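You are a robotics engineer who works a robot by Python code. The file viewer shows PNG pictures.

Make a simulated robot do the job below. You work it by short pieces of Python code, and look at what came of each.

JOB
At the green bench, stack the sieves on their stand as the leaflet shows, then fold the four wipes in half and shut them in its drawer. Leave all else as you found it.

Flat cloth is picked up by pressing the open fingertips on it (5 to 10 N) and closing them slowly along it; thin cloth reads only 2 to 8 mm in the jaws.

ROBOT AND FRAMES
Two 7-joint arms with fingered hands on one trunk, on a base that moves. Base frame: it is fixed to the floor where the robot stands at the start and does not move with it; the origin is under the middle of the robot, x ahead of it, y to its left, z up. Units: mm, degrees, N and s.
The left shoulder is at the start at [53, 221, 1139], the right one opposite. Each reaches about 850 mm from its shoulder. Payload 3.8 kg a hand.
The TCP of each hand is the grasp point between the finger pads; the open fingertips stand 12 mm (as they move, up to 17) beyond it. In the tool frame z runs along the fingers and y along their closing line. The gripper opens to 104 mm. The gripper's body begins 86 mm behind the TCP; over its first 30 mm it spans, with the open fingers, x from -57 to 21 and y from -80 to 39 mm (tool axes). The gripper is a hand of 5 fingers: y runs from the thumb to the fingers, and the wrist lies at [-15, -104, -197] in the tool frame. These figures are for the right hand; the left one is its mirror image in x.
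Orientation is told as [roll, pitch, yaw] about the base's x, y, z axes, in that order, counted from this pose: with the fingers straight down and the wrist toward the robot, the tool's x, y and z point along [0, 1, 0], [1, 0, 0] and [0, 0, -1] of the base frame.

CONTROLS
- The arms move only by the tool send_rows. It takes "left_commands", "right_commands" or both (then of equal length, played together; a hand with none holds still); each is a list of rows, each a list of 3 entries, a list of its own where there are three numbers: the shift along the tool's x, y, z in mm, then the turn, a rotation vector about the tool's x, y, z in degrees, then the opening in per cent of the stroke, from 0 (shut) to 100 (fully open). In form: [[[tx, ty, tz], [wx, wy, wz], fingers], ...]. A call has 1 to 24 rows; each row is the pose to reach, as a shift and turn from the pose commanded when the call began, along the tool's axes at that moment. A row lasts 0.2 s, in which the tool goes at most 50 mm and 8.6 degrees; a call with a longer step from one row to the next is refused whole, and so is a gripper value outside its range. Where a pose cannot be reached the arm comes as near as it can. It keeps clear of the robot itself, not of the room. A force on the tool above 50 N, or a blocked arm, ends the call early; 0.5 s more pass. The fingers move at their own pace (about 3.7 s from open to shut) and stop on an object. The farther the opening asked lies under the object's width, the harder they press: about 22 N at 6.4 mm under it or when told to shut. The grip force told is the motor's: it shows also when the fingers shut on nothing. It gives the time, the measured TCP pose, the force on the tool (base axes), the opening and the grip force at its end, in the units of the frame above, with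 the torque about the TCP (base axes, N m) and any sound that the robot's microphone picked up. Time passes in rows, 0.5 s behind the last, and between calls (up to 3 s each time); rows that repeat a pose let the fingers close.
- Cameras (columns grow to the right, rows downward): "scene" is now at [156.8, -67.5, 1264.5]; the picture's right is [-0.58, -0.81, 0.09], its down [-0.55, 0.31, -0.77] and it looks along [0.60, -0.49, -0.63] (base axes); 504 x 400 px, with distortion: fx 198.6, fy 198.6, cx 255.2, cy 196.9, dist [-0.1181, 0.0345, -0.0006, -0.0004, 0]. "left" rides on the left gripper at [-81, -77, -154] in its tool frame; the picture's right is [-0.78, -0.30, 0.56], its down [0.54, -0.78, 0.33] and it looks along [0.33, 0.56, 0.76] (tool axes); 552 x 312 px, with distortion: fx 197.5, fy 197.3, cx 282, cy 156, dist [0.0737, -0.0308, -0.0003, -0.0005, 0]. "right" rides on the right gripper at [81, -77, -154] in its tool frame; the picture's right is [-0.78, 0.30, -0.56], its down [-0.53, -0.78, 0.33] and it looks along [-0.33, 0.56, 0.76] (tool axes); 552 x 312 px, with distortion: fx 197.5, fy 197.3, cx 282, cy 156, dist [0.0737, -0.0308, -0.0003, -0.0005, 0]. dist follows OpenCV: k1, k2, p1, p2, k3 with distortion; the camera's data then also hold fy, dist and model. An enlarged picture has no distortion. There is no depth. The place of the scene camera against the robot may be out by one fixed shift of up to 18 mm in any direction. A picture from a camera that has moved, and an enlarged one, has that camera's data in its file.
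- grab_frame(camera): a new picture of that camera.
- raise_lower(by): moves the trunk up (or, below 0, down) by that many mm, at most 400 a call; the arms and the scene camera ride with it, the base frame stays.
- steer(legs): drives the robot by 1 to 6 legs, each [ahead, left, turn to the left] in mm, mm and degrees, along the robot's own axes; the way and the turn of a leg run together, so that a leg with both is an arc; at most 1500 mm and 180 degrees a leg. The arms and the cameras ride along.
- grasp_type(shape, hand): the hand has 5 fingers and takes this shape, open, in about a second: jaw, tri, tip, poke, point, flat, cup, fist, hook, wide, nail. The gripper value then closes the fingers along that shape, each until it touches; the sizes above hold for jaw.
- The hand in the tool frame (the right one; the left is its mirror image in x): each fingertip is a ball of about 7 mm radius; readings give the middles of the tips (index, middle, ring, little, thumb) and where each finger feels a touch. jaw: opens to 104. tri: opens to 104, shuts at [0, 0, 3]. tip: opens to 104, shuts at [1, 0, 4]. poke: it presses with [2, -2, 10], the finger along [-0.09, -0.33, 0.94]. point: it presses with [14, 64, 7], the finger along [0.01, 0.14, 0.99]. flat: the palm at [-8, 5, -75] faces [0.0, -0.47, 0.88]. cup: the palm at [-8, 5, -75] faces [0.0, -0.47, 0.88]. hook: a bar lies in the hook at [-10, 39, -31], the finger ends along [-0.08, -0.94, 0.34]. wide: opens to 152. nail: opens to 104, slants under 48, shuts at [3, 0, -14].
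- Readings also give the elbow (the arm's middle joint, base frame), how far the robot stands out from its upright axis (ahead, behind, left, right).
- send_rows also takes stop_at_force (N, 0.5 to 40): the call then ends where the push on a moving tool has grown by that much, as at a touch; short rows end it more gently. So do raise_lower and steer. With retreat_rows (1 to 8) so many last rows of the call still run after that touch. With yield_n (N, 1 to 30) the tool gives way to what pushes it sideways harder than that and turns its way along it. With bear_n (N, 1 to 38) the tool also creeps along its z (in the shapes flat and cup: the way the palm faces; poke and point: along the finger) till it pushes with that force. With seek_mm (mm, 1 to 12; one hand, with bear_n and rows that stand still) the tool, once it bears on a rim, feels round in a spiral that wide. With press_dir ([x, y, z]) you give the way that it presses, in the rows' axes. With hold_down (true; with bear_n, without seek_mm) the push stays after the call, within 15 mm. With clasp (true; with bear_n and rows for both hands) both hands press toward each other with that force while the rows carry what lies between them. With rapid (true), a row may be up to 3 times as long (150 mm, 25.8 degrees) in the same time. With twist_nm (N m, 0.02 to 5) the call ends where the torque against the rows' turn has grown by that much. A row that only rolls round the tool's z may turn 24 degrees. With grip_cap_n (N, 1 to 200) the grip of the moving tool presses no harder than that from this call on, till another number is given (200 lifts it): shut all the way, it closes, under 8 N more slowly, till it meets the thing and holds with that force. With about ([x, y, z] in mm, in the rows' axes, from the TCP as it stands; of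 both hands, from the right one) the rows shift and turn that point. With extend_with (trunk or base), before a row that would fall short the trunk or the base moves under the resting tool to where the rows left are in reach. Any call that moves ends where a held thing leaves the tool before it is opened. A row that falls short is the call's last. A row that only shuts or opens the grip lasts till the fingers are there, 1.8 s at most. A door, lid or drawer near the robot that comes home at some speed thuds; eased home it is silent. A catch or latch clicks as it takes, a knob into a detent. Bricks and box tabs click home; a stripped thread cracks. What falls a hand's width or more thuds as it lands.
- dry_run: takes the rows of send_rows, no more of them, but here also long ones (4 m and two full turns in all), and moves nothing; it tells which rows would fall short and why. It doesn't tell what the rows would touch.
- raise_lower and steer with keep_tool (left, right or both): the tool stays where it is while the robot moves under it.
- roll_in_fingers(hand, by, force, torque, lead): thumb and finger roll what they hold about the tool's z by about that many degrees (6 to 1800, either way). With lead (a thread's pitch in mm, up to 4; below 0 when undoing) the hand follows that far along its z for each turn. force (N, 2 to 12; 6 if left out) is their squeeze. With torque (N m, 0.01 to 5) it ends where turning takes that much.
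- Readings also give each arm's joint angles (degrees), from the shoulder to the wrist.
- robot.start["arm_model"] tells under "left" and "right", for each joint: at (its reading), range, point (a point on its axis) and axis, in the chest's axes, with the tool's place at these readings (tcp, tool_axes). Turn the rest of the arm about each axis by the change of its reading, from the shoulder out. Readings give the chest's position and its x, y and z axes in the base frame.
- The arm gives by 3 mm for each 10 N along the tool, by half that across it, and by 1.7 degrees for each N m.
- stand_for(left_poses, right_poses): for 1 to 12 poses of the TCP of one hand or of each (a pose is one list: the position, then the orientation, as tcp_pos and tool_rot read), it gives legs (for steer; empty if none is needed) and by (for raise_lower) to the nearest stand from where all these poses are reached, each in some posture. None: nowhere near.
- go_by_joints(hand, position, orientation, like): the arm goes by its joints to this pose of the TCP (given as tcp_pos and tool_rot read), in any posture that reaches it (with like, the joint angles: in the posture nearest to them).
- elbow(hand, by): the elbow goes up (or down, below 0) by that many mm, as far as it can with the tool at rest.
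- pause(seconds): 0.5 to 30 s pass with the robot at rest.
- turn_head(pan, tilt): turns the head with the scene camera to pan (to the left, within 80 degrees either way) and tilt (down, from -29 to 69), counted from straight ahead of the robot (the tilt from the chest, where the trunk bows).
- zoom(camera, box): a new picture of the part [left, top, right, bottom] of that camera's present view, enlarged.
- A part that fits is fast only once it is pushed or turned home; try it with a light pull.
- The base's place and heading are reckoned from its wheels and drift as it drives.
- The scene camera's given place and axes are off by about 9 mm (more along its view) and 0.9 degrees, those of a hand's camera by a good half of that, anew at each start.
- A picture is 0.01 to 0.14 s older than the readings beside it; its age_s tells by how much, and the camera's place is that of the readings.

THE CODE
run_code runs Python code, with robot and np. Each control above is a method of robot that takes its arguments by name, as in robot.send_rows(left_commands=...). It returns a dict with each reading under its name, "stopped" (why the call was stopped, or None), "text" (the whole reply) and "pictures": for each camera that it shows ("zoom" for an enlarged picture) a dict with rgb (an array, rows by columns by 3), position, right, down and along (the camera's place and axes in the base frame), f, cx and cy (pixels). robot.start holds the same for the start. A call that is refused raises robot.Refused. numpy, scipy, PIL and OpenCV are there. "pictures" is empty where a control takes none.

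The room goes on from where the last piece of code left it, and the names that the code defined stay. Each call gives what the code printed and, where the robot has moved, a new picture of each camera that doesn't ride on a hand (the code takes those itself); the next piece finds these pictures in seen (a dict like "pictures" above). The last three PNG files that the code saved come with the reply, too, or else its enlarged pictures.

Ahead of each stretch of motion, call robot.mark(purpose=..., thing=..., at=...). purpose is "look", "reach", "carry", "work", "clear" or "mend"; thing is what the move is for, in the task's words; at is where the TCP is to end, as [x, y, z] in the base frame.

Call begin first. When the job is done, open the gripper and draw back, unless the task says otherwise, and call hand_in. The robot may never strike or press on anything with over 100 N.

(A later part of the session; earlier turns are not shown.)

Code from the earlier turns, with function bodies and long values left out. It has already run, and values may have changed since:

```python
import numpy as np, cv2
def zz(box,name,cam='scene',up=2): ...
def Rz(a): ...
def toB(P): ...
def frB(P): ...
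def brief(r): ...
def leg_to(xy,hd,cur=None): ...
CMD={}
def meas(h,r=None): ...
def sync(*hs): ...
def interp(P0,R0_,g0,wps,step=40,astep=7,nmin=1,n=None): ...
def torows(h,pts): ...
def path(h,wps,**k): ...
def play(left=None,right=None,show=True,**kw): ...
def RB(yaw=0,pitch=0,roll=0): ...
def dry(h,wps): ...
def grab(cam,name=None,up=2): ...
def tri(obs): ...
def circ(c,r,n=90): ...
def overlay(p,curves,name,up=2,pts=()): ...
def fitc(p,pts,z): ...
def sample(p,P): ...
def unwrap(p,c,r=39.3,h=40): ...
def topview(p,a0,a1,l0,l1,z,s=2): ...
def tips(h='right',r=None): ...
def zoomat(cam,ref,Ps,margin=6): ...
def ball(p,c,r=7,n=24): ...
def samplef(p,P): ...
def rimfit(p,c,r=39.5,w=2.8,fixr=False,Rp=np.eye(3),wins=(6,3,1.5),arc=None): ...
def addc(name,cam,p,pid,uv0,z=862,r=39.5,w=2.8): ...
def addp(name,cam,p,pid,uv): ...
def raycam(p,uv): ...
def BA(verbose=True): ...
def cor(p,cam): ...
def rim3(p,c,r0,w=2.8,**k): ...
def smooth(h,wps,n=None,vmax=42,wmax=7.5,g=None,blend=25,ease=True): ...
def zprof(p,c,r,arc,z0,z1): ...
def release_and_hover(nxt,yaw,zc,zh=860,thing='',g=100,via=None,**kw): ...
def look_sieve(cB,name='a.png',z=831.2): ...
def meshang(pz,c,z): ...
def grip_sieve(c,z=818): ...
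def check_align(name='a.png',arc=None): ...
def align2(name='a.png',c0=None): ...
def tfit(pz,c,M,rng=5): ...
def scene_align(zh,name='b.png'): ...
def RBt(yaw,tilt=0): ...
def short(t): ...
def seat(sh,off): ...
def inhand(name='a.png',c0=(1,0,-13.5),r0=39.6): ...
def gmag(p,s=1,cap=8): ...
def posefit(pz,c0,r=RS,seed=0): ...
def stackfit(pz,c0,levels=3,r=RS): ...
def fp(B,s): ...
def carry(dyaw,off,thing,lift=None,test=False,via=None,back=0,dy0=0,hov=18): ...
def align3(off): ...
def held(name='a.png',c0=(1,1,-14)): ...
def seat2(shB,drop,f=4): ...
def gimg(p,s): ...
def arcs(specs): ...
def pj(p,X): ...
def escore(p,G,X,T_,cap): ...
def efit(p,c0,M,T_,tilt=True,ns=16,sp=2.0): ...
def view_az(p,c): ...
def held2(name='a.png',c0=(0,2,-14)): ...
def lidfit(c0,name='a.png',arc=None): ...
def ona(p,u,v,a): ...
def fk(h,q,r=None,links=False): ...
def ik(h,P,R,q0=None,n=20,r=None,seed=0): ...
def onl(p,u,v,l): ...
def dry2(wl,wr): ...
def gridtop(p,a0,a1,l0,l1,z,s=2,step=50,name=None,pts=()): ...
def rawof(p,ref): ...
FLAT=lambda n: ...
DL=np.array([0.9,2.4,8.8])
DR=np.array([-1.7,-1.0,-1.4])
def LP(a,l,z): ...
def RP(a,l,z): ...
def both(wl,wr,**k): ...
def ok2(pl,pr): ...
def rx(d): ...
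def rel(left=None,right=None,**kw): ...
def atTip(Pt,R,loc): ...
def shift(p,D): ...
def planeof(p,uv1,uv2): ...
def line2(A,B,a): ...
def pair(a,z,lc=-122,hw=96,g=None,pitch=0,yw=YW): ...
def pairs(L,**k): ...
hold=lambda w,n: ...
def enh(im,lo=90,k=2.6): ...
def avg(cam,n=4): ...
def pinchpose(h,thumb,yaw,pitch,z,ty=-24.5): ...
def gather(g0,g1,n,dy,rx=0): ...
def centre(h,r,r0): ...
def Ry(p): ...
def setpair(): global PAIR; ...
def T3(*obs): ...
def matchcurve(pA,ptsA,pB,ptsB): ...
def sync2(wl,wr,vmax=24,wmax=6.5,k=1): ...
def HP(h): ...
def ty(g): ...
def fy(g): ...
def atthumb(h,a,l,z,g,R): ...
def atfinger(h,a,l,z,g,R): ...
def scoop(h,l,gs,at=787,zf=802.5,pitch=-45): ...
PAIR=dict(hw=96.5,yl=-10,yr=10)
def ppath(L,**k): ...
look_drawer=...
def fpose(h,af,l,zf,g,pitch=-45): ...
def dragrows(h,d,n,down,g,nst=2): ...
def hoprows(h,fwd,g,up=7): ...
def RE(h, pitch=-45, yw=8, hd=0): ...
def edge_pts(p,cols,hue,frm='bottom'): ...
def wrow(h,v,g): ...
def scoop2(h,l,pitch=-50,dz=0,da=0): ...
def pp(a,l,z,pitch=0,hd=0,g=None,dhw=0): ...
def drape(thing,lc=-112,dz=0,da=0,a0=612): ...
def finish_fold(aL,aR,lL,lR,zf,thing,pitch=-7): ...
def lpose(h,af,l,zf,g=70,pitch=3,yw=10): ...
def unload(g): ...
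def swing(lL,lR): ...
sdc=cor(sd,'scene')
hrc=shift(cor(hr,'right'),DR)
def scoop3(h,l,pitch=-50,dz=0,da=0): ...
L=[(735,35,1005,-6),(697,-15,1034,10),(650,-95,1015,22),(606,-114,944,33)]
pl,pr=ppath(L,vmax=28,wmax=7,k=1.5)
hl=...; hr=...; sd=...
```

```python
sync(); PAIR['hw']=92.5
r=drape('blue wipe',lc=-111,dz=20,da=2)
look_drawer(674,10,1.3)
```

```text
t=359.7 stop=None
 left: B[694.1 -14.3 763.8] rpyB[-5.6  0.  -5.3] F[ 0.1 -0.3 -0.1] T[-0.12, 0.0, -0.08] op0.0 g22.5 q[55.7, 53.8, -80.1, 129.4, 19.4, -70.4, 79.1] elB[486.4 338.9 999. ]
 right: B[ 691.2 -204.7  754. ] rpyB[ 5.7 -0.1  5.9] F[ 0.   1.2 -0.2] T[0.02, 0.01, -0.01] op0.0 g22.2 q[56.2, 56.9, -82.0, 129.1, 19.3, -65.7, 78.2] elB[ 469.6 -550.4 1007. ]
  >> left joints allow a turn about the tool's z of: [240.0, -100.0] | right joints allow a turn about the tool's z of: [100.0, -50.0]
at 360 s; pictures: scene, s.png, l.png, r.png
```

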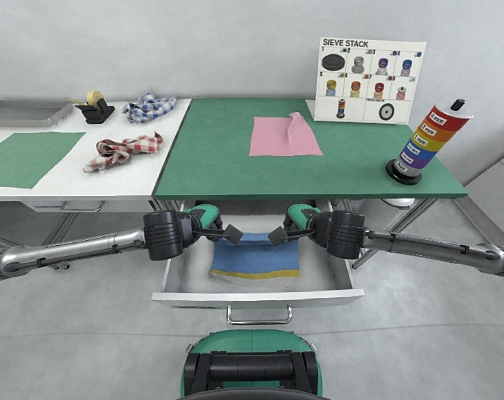

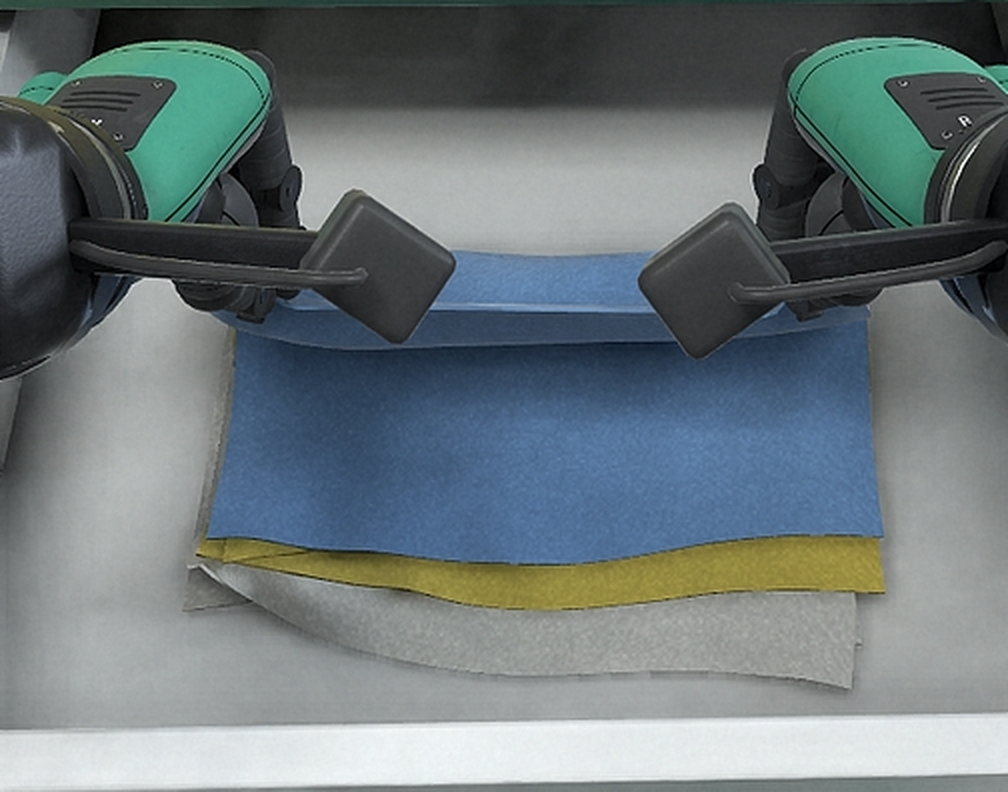

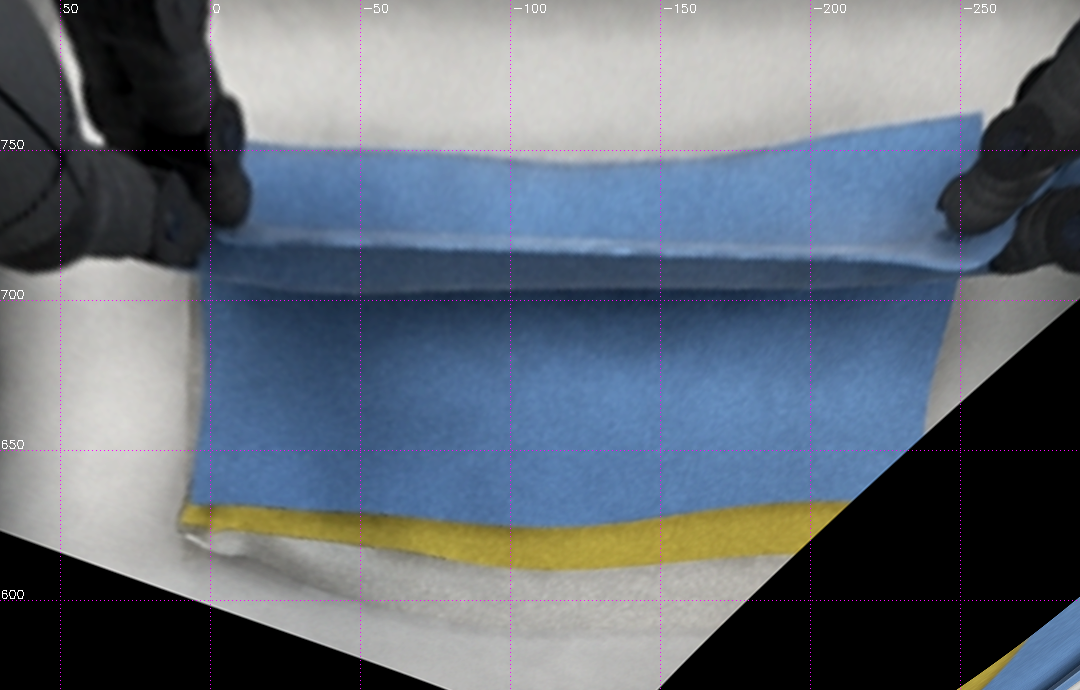

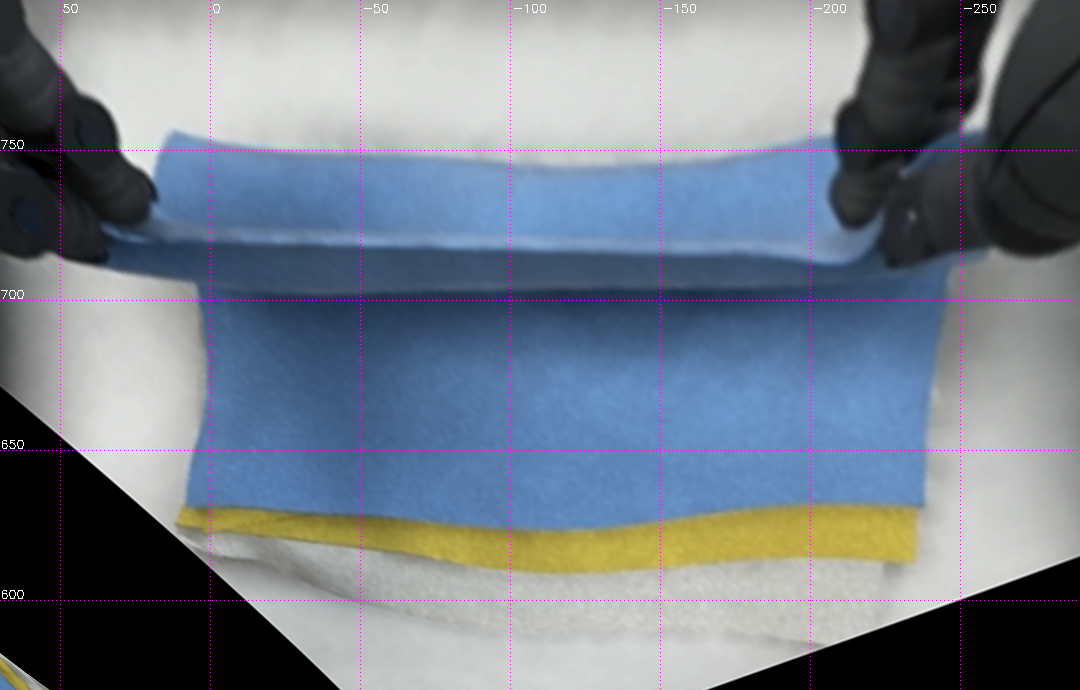

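```python
r=finish_fold(644,645,-22,-207,675,'blue wipe',pitch=-4)
look_drawer(677,10,1.3)
```

```text
t=361.5 stop=None
 left: B[644.7 -18.9 701.6] rpyB[-5.3 -4.1 -5.5] F[-0.1  0.4  0.1] T[-0.13, -0.01, -0.1] op0.0 g22.2 q[45.9, 53.3, -88.0, 129.0, -2.6, -68.2, 88.9] elB[460.6 336.7 971. ]
 right: B[ 642.5 -208.4  692. ] rpyB[ 5.2 -3.8  5.9] F[ 0.4  0.4 -0.1] T[0.03, 0.04, 0.02] op0.0 g21.8 q[45.9, 57.6, -88.8, 128.6, -2.9, -62.6, 88.5] elB[ 440.7 -552.6  984.9]
  >> left joints allow a turn about the tool's z of: [70.0, -90.0] | right joints allow a turn about the tool's z of: [70.0, -70.0]
t=363.8 stop=None
 left: B[660.3 -18.4 767.3] rpyB[-5.3 -4.1 -5.4] F[-0.2  0.9 -0.4] T[-0.11, -0.06, -0.08] op42.0 g0.1 q[52.4, 55.6, -83.5, 136.3, 8.6, -73.7, 84.4] elB[472.4 344.9 995.1]
 right: B[ 659.2 -208.4  757.8] rpyB[ 5.2 -3.8  5.9] F[-0.1 -0.1 -0.2] T[0.03, -0.01, 0.01] op41.6 g0.0 q[51.6, 60.6, -83.6, 136.1, 8.6, -67.6, 82.9] elB[ 448.1 -561.8 1008.1]
  >> left joints allow a turn about the tool's z of: [60.0, -50.0] | right joints allow a turn about the tool's z of: [90.0, -50.0]
at 364 s; pictures: scene, s.png, l.png, r.png
```

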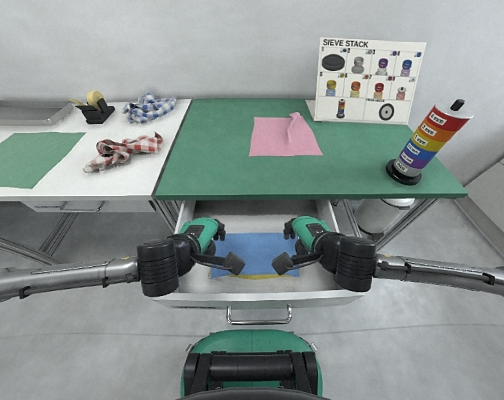

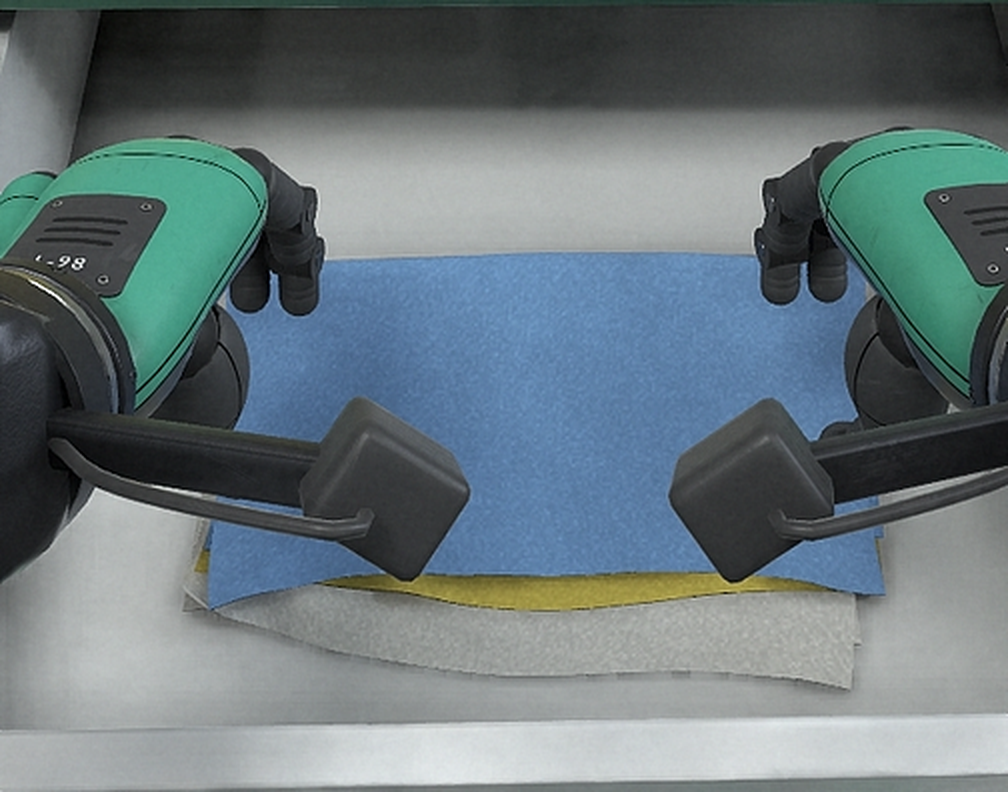

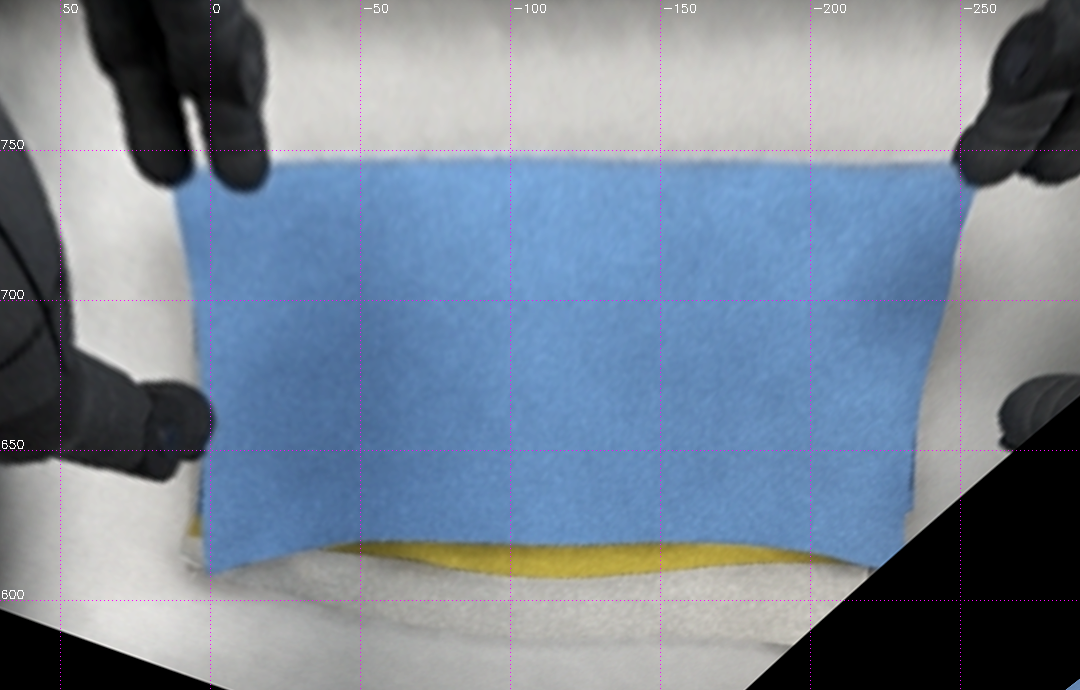

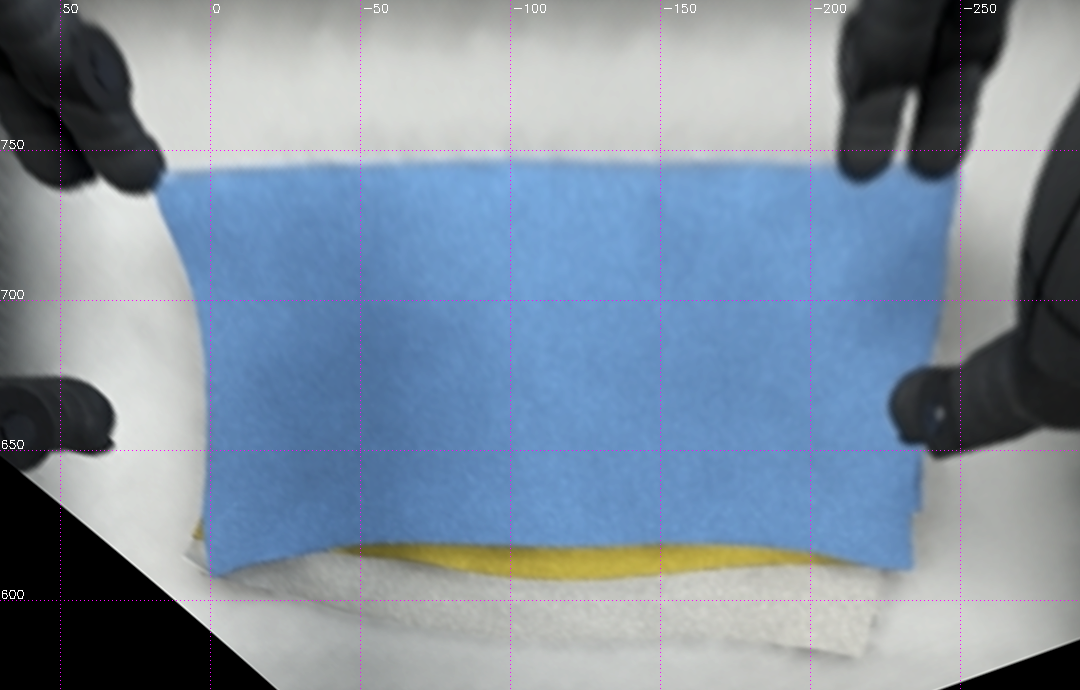

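```python
sync()
sw=zz([230,95,350,175],'w.png'); swc=cor(sw,'scene'); gridtop(swc,900,1300,-400,-60,793,s=2,name='t0.png')
TLp=lpose('left',1013,-126,804,100,2.5,12); TRp=lpose('right',1022,-319,805,100,2.5,12)
wl=[(LP(700,-40,835),RB(-8,-2),100),(LP(800,-80,855),RB(-12,2),100),(TLp[0]+frB([-12,2,22]),TLp[1],100),TLp]
wr=[(RP(700,-235,835),RB(8,-2),100),(RP(805,-285,855),RB(12,2),100),(TRp[0]+frB([-12,2,22]),TRp[1],100),TRp]
pl,pr=sync2(wl,wr,vmax=38,k=0.8)
print(len(pl),[(toB(p[0]+p[1]@np.array([0,fy(100),4]))-DL).round().tolist() for p in pl])
if ok2(pl,pr):
    robot.mark(purpose='reach',thing='pink wipe',at=TRp[0].tolist())
    r=play(left=pl,right=pr)
    print('tipsL',[(toB(t)-DL).round().tolist() for t in tips('left')]); print('tipsR',[(toB(t)-DR).round().tolist() for t in tips('right')])
    hl=grab('left','l.png'); hr=grab('right','r.png')
```

```text
12 [[727.0, -32.0, 775.0], [744.0, -40.0, 805.0], [763.0, -50.0, 831.0], [792.0, -63.0, 838.0], [822.0, -76.0, 843.0], [853.0, -90.0, 847.0], [885.0, -98.0, 845.0], [919.0, -106.0, 839.0], [952.0, -113.0, 834.0], [986.0, -121.0, 828.0], [1007.0, -125.0, 815.0], [1013.0, -126.0, 804.0]]
t=366.6 stop=None
 left: B[ 956.5 -112.5  819.3] rpyB[  0.2   2.7 -12.3] F[-0.7  1.   0.5] T[-0.13, -0.09, -0.05] op102.5 g0.1 q[78.4, 8.8, -72.2, 56.8, 44.5, -62.0, 38.0] elB[ 615.8  135.  1033.1]
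 right: B[ 961.7 -333.   811.4] rpyB[ 0.   2.4 12.2] F[-0.1 -0.3  0.2] T[0.02, -0.0, 0.01] op97.3 g0.0 q[77.2, 38.7, -72.9, 66.8, 63.6, -52.5, 17.0] elB[ 564.3 -483.3 1045. ]
  >> left joints allow a turn about the tool's z of: [50.0, -50.0] | right joints allow a turn about the tool's z of: [90.0, -50.0]
tipsL [[1009.0, -136.0, 804.0], [1015.0, -119.0, 804.0], [957.0, -90.0, 867.0], [958.0, -78.0, 873.0], [898.0, -102.0, 811.0]]
tipsR [[1019.0, -312.0, 808.0], [1023.0, -328.0, 808.0], [964.0, -357.0, 868.0], [965.0, -369.0, 876.0], [906.0, -345.0, 815.0]]
at 367 s; pictures: scene, t0.png, l.png, r.png
```

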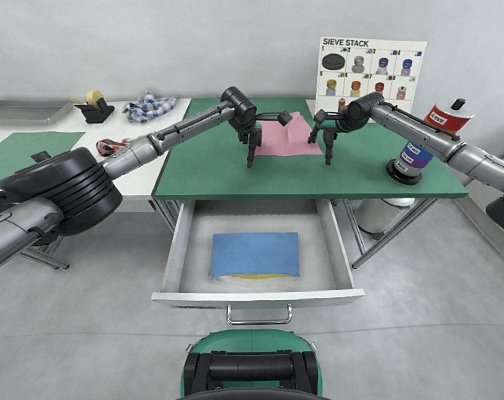

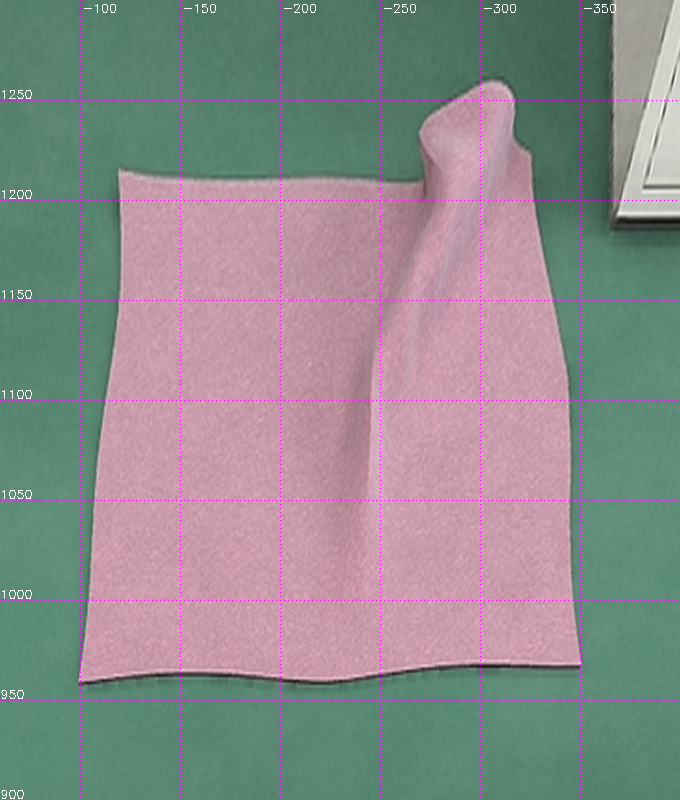

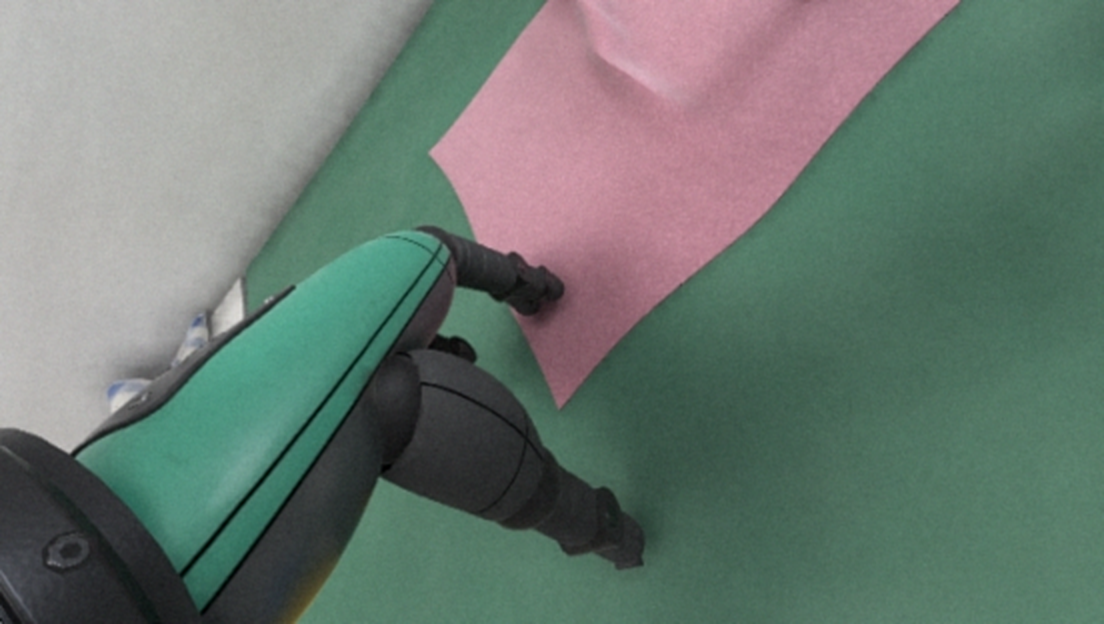

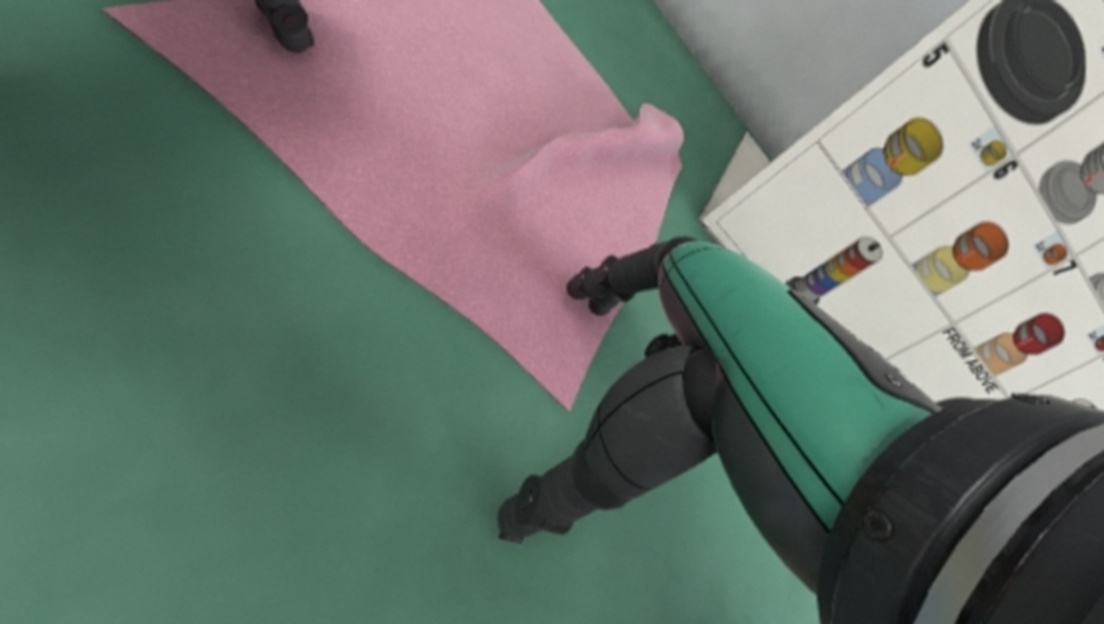

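```python
robot.mark(purpose='work',thing='pink wipe',at=(CMD['right'][0]+frB([-192,22,-5])).tolist())
r=rel(dragrows('left',(-140,26),9,3,100,4),dragrows('right',(-146,20),9,5.5,100,4),bear_n=8)
print('tipsL',[(toB(t)-DL).round().tolist() for t in tips('left')]); print('tipsR',[(toB(t)-DR).round().tolist() for t in tips('right')])
sw=zz([215,105,375,215],'w.png'); swc=cor(sw,'scene'); hl=grab('left'); hr=grab('right')
hlc=shift(cor(hl,'left'),DL); hrc=shift(cor(hr,'right'),DR)
gridtop(hlc,760,1130,-380,-20,793,s=2,name='l.png'); _=gridtop(hrc,760,1130,-380,-20,793,s=2,name='r.png')
```

```text
t=370.2 stop=None
 left: B[818.5 -86.  816.6] rpyB[  0.3   1.1 -12.3] F[ 5.  -0.9  7.5] T[-0.14, -0.51, -0.12] op101.5 g0.2 touch None
 right: B[ 819.9 -312.3  805.7] rpyB[-0.4  0.4 12.1] F[5.8 0.  8.9] T[0.05, -0.63, -0.01] op98.0 g0.0 touch None
tipsL [[874.0, -109.0, 804.0], [877.0, -91.0, 802.0], [818.0, -63.0, 864.0], [818.0, -51.0, 870.0], [761.0, -75.0, 807.0]]
tipsR [[877.0, -291.0, 804.0], [881.0, -308.0, 803.0], [820.0, -336.0, 862.0], [820.0, -348.0, 870.0], [763.0, -324.0, 806.0]]
at 371 s; pictures: scene, w.png, l.png, r.png
```

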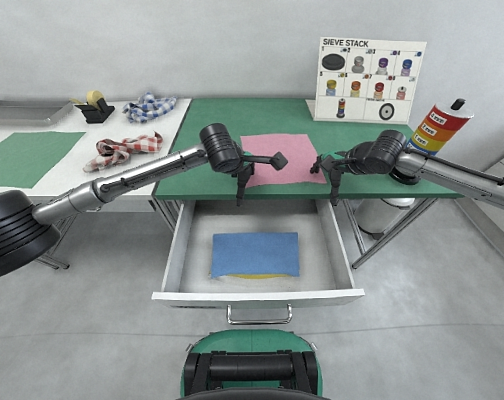

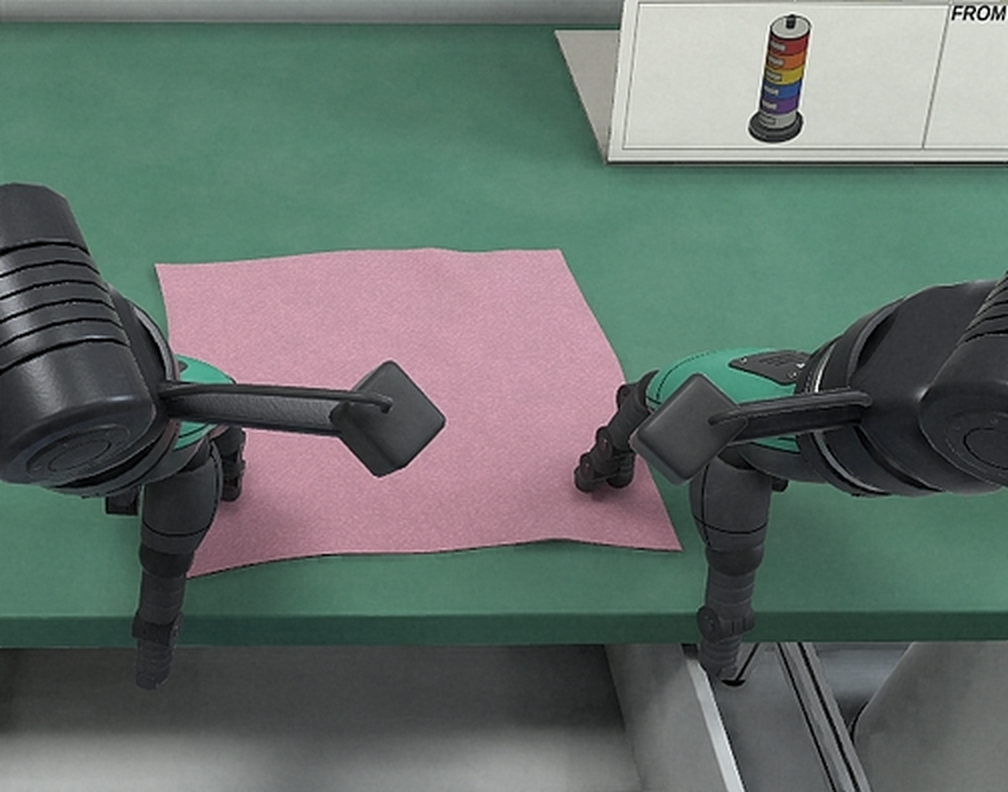

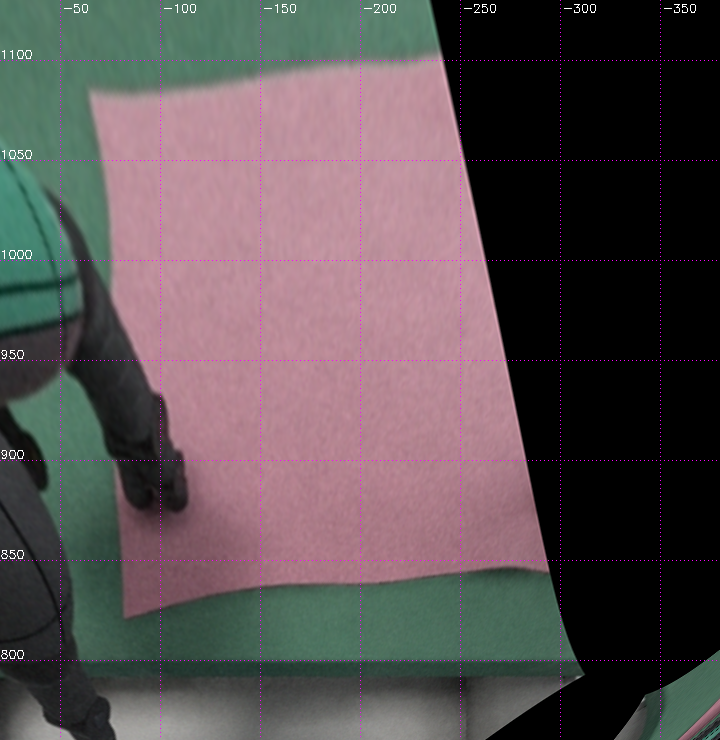

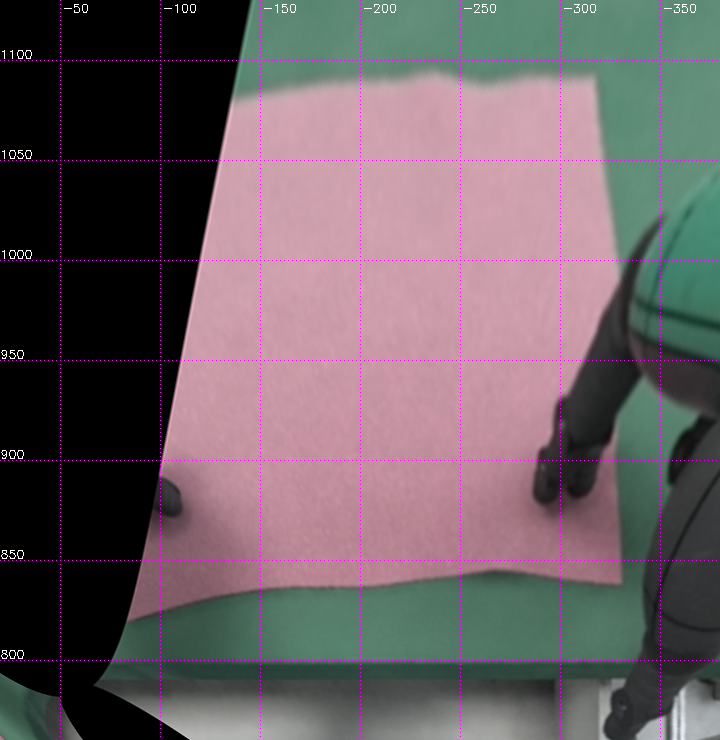

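```python
r=rel(dragrows('left',(-51,4),5,0,100,0),dragrows('right',(-63,4),5,0,100,0),bear_n=8)
r=unload(100)
pl,pr=swing(-105,-298)
if ok2(pl,pr):
    robot.mark(purpose='reach',thing='pink wipe',at=pr[-1][0].tolist())
    r=play(left=pl,right=pr)
    print('tipsL',[(toB(t)-DL).round().tolist() for t in tips('left')]); print('tipsR',[(toB(t)-DR).round().tolist() for t in tips('right')])
    sd=zz([215,150,355,240],'s.png'); hl=grab('left','l.png'); hr=grab('right','r.png')
```

```text
t=372.7 stop=None
 left: B[768.3 -81.8 816.3] rpyB[  0.3   1.3 -12.2] F[ 4.8 -0.1  6.3] T[-0.17, -0.5, -0.08] op101.5 g0.1 touch None
 right: B[ 755.8 -308.1  807.4] rpyB[-0.3  0.7 12.1] F[ 4.2 -0.2  7.9] T[0.05, -0.55, -0.02] op97.3 g0.0 touch None
t=373.6 stop=None
 left: B[769.6 -81.2 832. ] rpyB[  0.3   2.5 -12.2] F[ 0.   0.6 -0.4] T[-0.09, -0.04, -0.05] op102.5 g0.0 touch None
 right: B[ 757.  -308.7  823. ] rpyB[-0.2  2.  12.1] F[-0.3  0.1 -0.4] T[0.01, -0.08, -0.02] op97.6 g0.1 touch None
t=375.8 stop=None
 left: B[ 797.9 -103.4  789.3] rpyB[  0.8 -50.   -8.4] F[ 0.2  0.8 -0.3] T[-0.01, -0.01, -0.16] op67.9 g0.1 q[49.1, 31.8, -89.8, 105.8, -49.7, -72.0, 101.3] elB[509.7 248.7 926.8]
 right: B[ 795.8 -299.4  779.5] rpyB[ -1.2 -49.5   8.8] F[-0.1 -0.  -0.1] T[0.01, 0.0, 0.03] op67.9 g0.1 q[30.6, 62.7, -69.3, 113.6, -63.1, -50.2, 119.0] elB[ 399.6 -568.2  985.9]
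  >> left joints allow a turn about the tool's z of: [120.0, -130.0] | right joints allow a turn about the tool's z of: [190.0, -100.0]
tipsL [[825.0, -119.0, 809.0], [827.0, -101.0, 810.0], [754.0, -75.0, 811.0], [750.0, -64.0, 814.0], [773.0, -102.0, 747.0]]
tipsR [[825.0, -286.0, 809.0], [827.0, -302.0, 810.0], [755.0, -328.0, 811.0], [751.0, -341.0, 815.0], [773.0, -303.0, 747.0]]
at 376 s; pictures: scene, s.png, l.png, r.png
```

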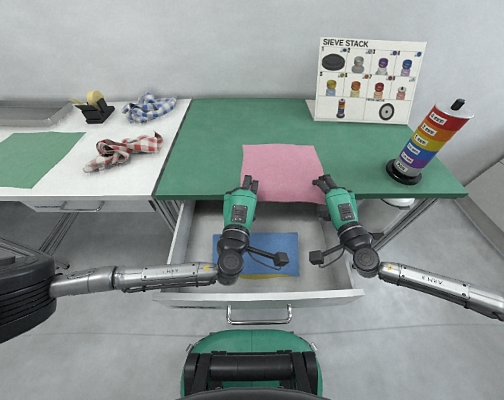

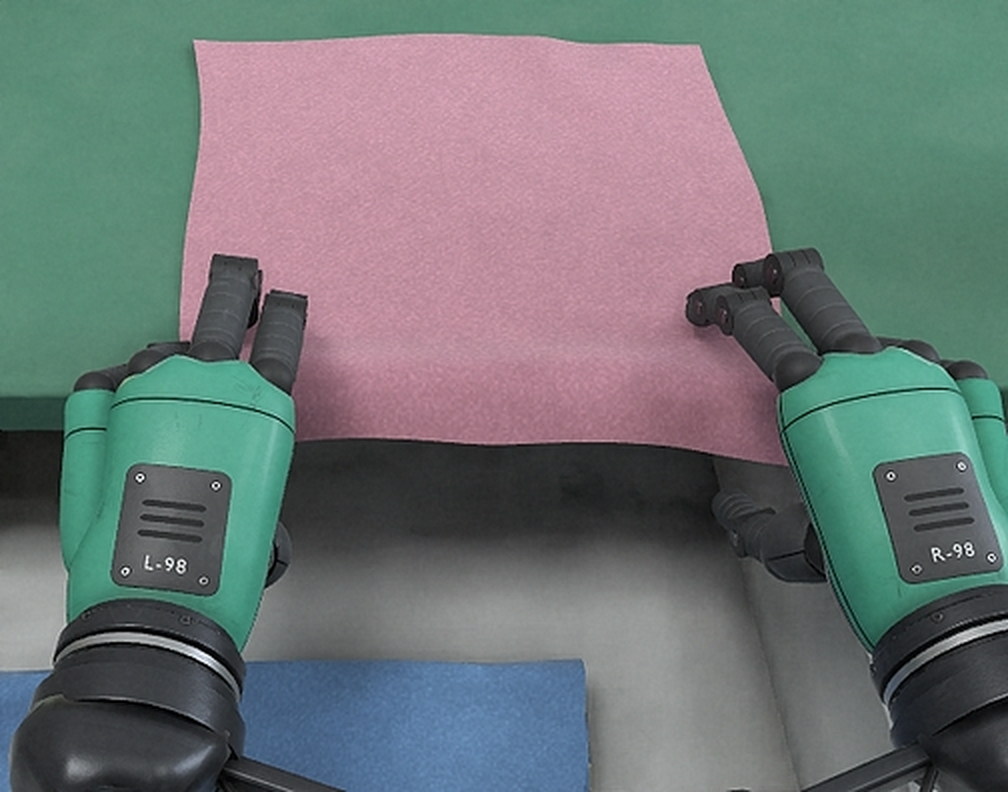

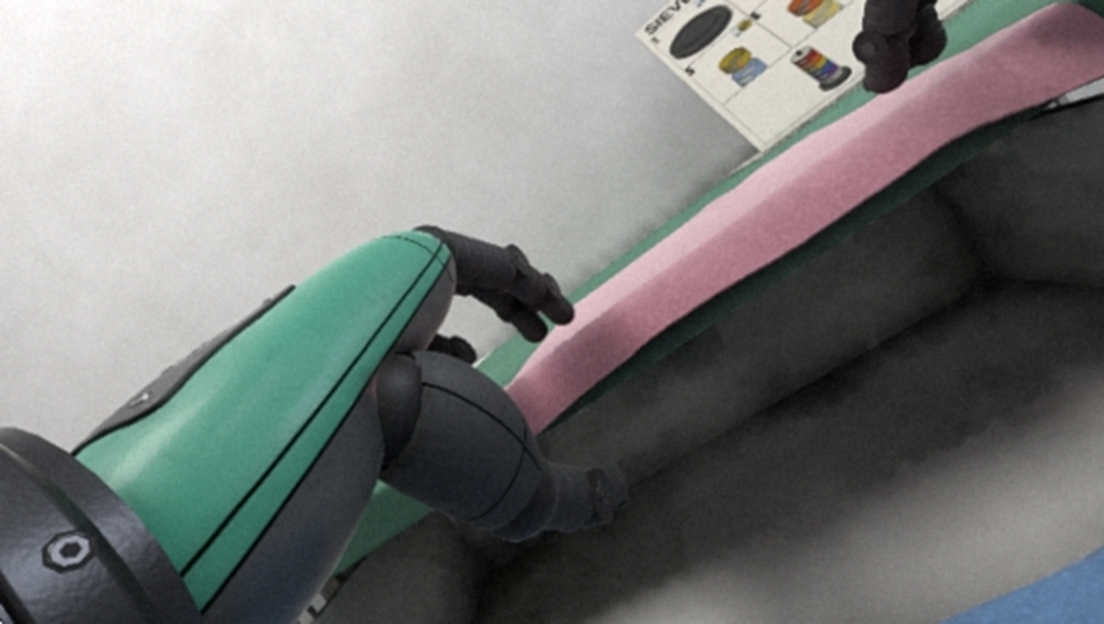

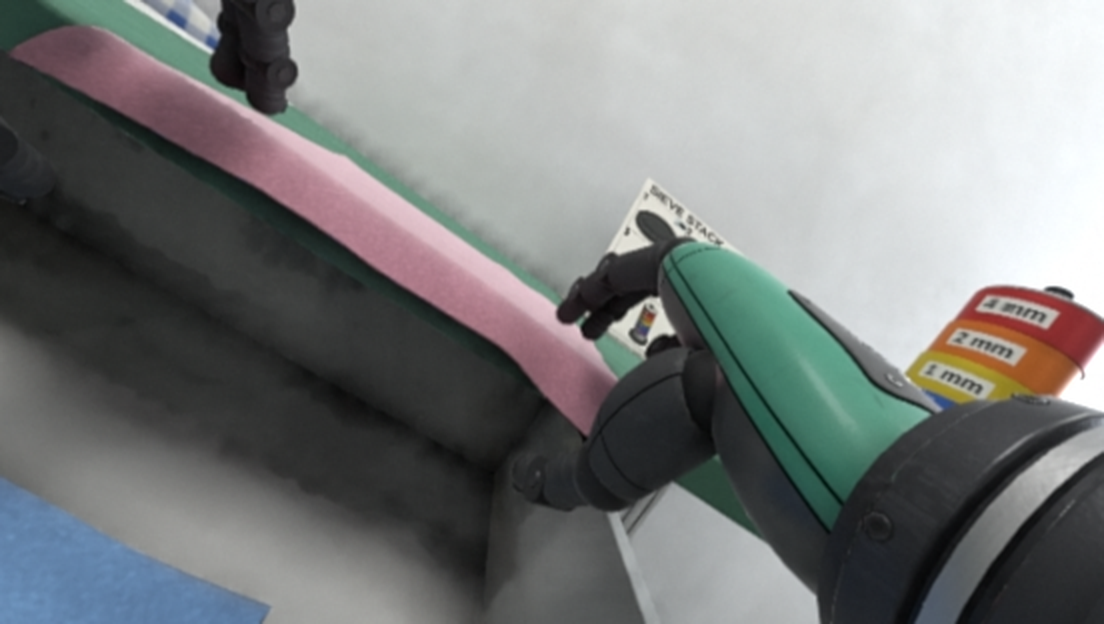

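```python
sdc=cor(sd,'scene'); hlc=shift(cor(hl,'left'),DL); hrc=shift(cor(hr,'right'),DR)
_=matchcurve(sdc,[(298,441),(500,444),(640,443),(720,455),(785,464)],hrc,[(10,54),(100,102),(180,147),(250,184),(330,238),(400,287),(460,322),(505,350),(545,395),(586,438)])
def scoop4(h,l,pitch=-50,dz=0,da=0):
    R=RE(h,pitch); out=[]
    for a,z,g in [(781,747,63),(787,749,60),(789,753,56),(789,757,51),(789,761,46),(788,765,41),(786,769,36),(784,773,31),(783,777,26),(782,781,20),(781,785,14),(781,788,8),(782,792,0),(782,792,0),(782,792,0)]:
        t=toB(R@np.array([0,ty(g),3.0])*1000)/1000
        out.append((HP(h)(a+da-t[0],l,z+dz-t[2]),R,g))
    return out
sync()
pl=scoop4('left',-106,dz=0); pr=scoop4('right',-298,dz=1)
print([(toB(p[0]+p[1]@np.array([0,fy(p[2]),4]))-DL).round().tolist() for p in pl])
if ok2(pl,pr):
    r=play(left=pl,right=pr)
    print(r['left_fingertips'],r['right_fingertips'])
    sd=zz([225,170,345,230],'s.png'); hl=zz([220,130,380,240],'l.png',cam='left'); hr=zz([190,130,350,240],'r.png',cam='right')
```

```text
(298, 441) [161. 137.] [ 784. -123.  778.] [0.1, 0.1]
(500, 444) [373. 268.] [ 779. -203.  781.] [0.1, 0.1]
(640, 443) [494. 343.] [ 777. -257.  784.] [0.1, 0.1]
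(720, 455) [549. 399.] [ 776. -290.  777.] [0.0, 0.0]
(785, 464) [586. 438.] [ 775. -315.  773.] [1.6, 1.6]
[[833.0, -110.0, 808.0], [837.0, -110.0, 808.0], [836.0, -110.0, 808.0], [833.0, -110.0, 809.0], [830.0, -109.0, 809.0], [825.0, -109.0, 809.0], [820.0, -109.0, 809.0], [815.0, -109.0, 809.0], [811.0, -108.0, 809.0], [806.0, -108.0, 808.0], [801.0, -108.0, 807.0], [797.0, -108.0, 805.0], [792.0, -107.0, 803.0], [792.0, -107.0, 803.0], [792.0, -107.0, 803.0]]
t=379.3 stop=None
 left: B[ 785.9 -103.1  809.4] rpyB[  0.8 -50.   -8.4] F[0.4 0.1 0.6] T[-0.03, -0.06, -0.21] op0.0 g22.3 q[49.5, 33.2, -89.6, 110.7, -48.3, -74.1, 98.3] elB[508.5 255.5 932.1]
 right: B[ 783.4 -298.5  800.9] rpyB[ -1.4 -50.2   8.9] F[1.  0.7 2.1] T[0.02, -0.03, 0.03] op0.0 g21.3 q[29.4, 65.7, -68.3, 118.7, -61.8, -51.8, 117.1] elB[ 392.9 -575.9  998. ]
  >> left_mean force: [0.41, 0.92, 0.26] | right_mean force: [0.55, -0.46, 1.83] | left joints allow a turn about the tool's z of: [120.0, -130.0] | right joints allow a turn about the tool's z of: [190.0, -60.0]
[[-9.1, 3.0, 4.2], [7.6, 5.3, 5.5], [24.3, -7.4, -56.3], [36.0, -8.1, -61.9], [0.4, -5.8, 3.7]] [[10.2, 5.6, 4.7], [-8.2, 6.9, 4.5], [-24.1, -7.0, -54.8], [-35.9, -7.8, -61.1], [0.3, -8.9, 4.4]]
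at 380 s; pictures: scene, s.png, l.png, r.png
```

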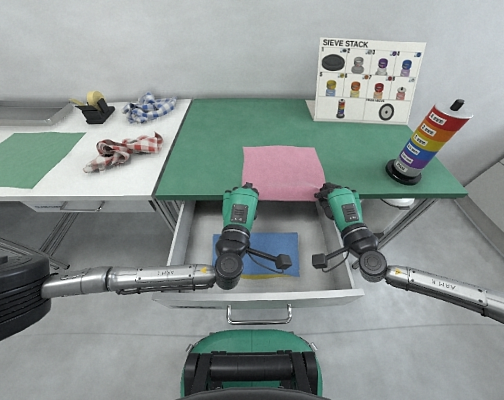

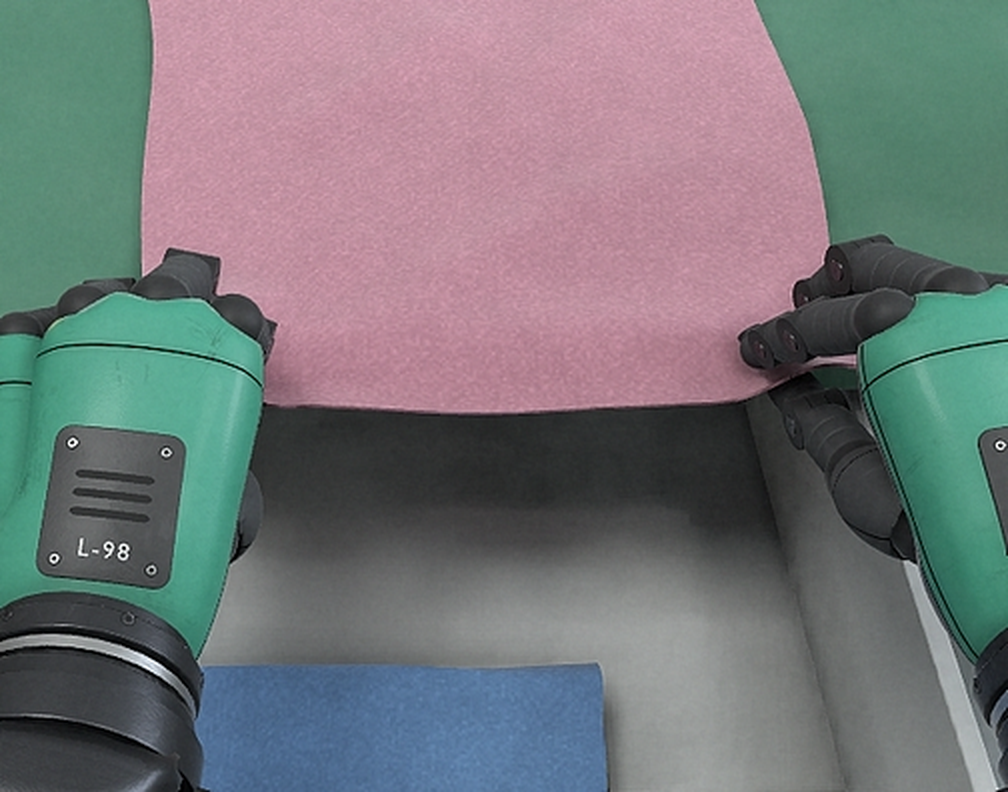

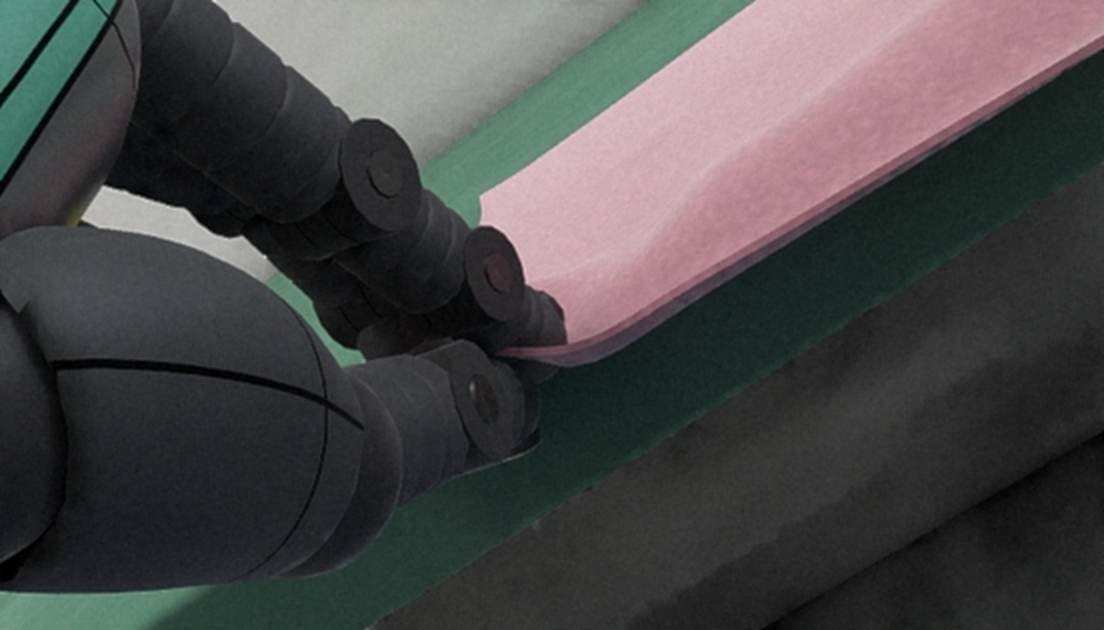

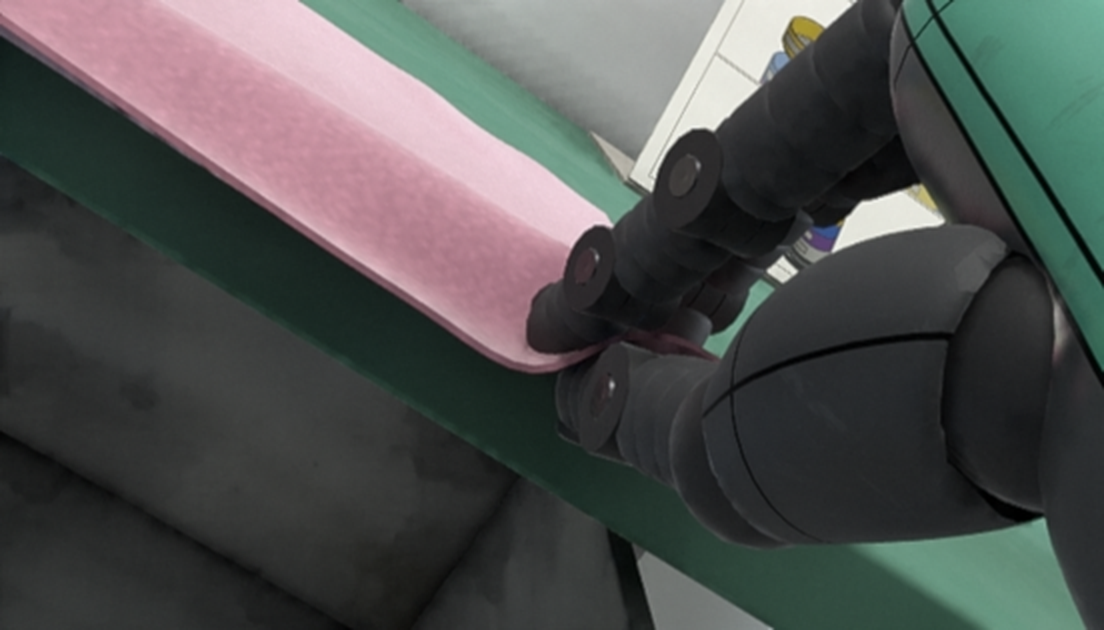

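```python
PAIR['hw']=92.5
L=[(780,-202,830,-50),(763,-202,915,-28),(735,-200,1005,-6),(695,-180,1034,10),(648,-130,1010,22),(606,-112,950,33)]
pl,pr=ppath(L,vmax=30,wmax=7,k=1.5)
if ok2(pl,pr):
    robot.mark(purpose='carry',thing='pink wipe',at=pr[-1][0].tolist())
    r=play(left=pl,right=pr)
    sd=zz([160,180,350,330],'s.png'); hl=grab('left','l.png'); hr=grab('right','r.png')
```

```text
t=383.7 stop=None
 left: B[606.9 -17.3 961.8] rpyB[-9.4 32.6 -6.7] F[ 0.1 -3.1 -0.2] T[-0.05, -0.04, 0.05] op0.0 g21.9 q[79.9, 50.1, -60.4, 132.1, 88.0, -100.3, 77.4] elB[ 541.6  327.6 1074.1]
 right: B[ 603.7 -204.6  949.7] rpyB[ 9.3 32.5  6.6] F[-0.1  3.4  0.4] T[-0.01, -0.08, -0.05] op0.0 g22.3 q[73.8, 52.9, -56.3, 133.6, 85.8, -100.9, 73.4] elB[ 516.3 -541.3 1058.9]
  >> left joints allow a turn about the tool's z of: [220.0, -130.0] | right joints allow a turn about the tool's z of: [140.0, -220.0]
at 385 s; pictures: scene, s.png, l.png, r.png
```

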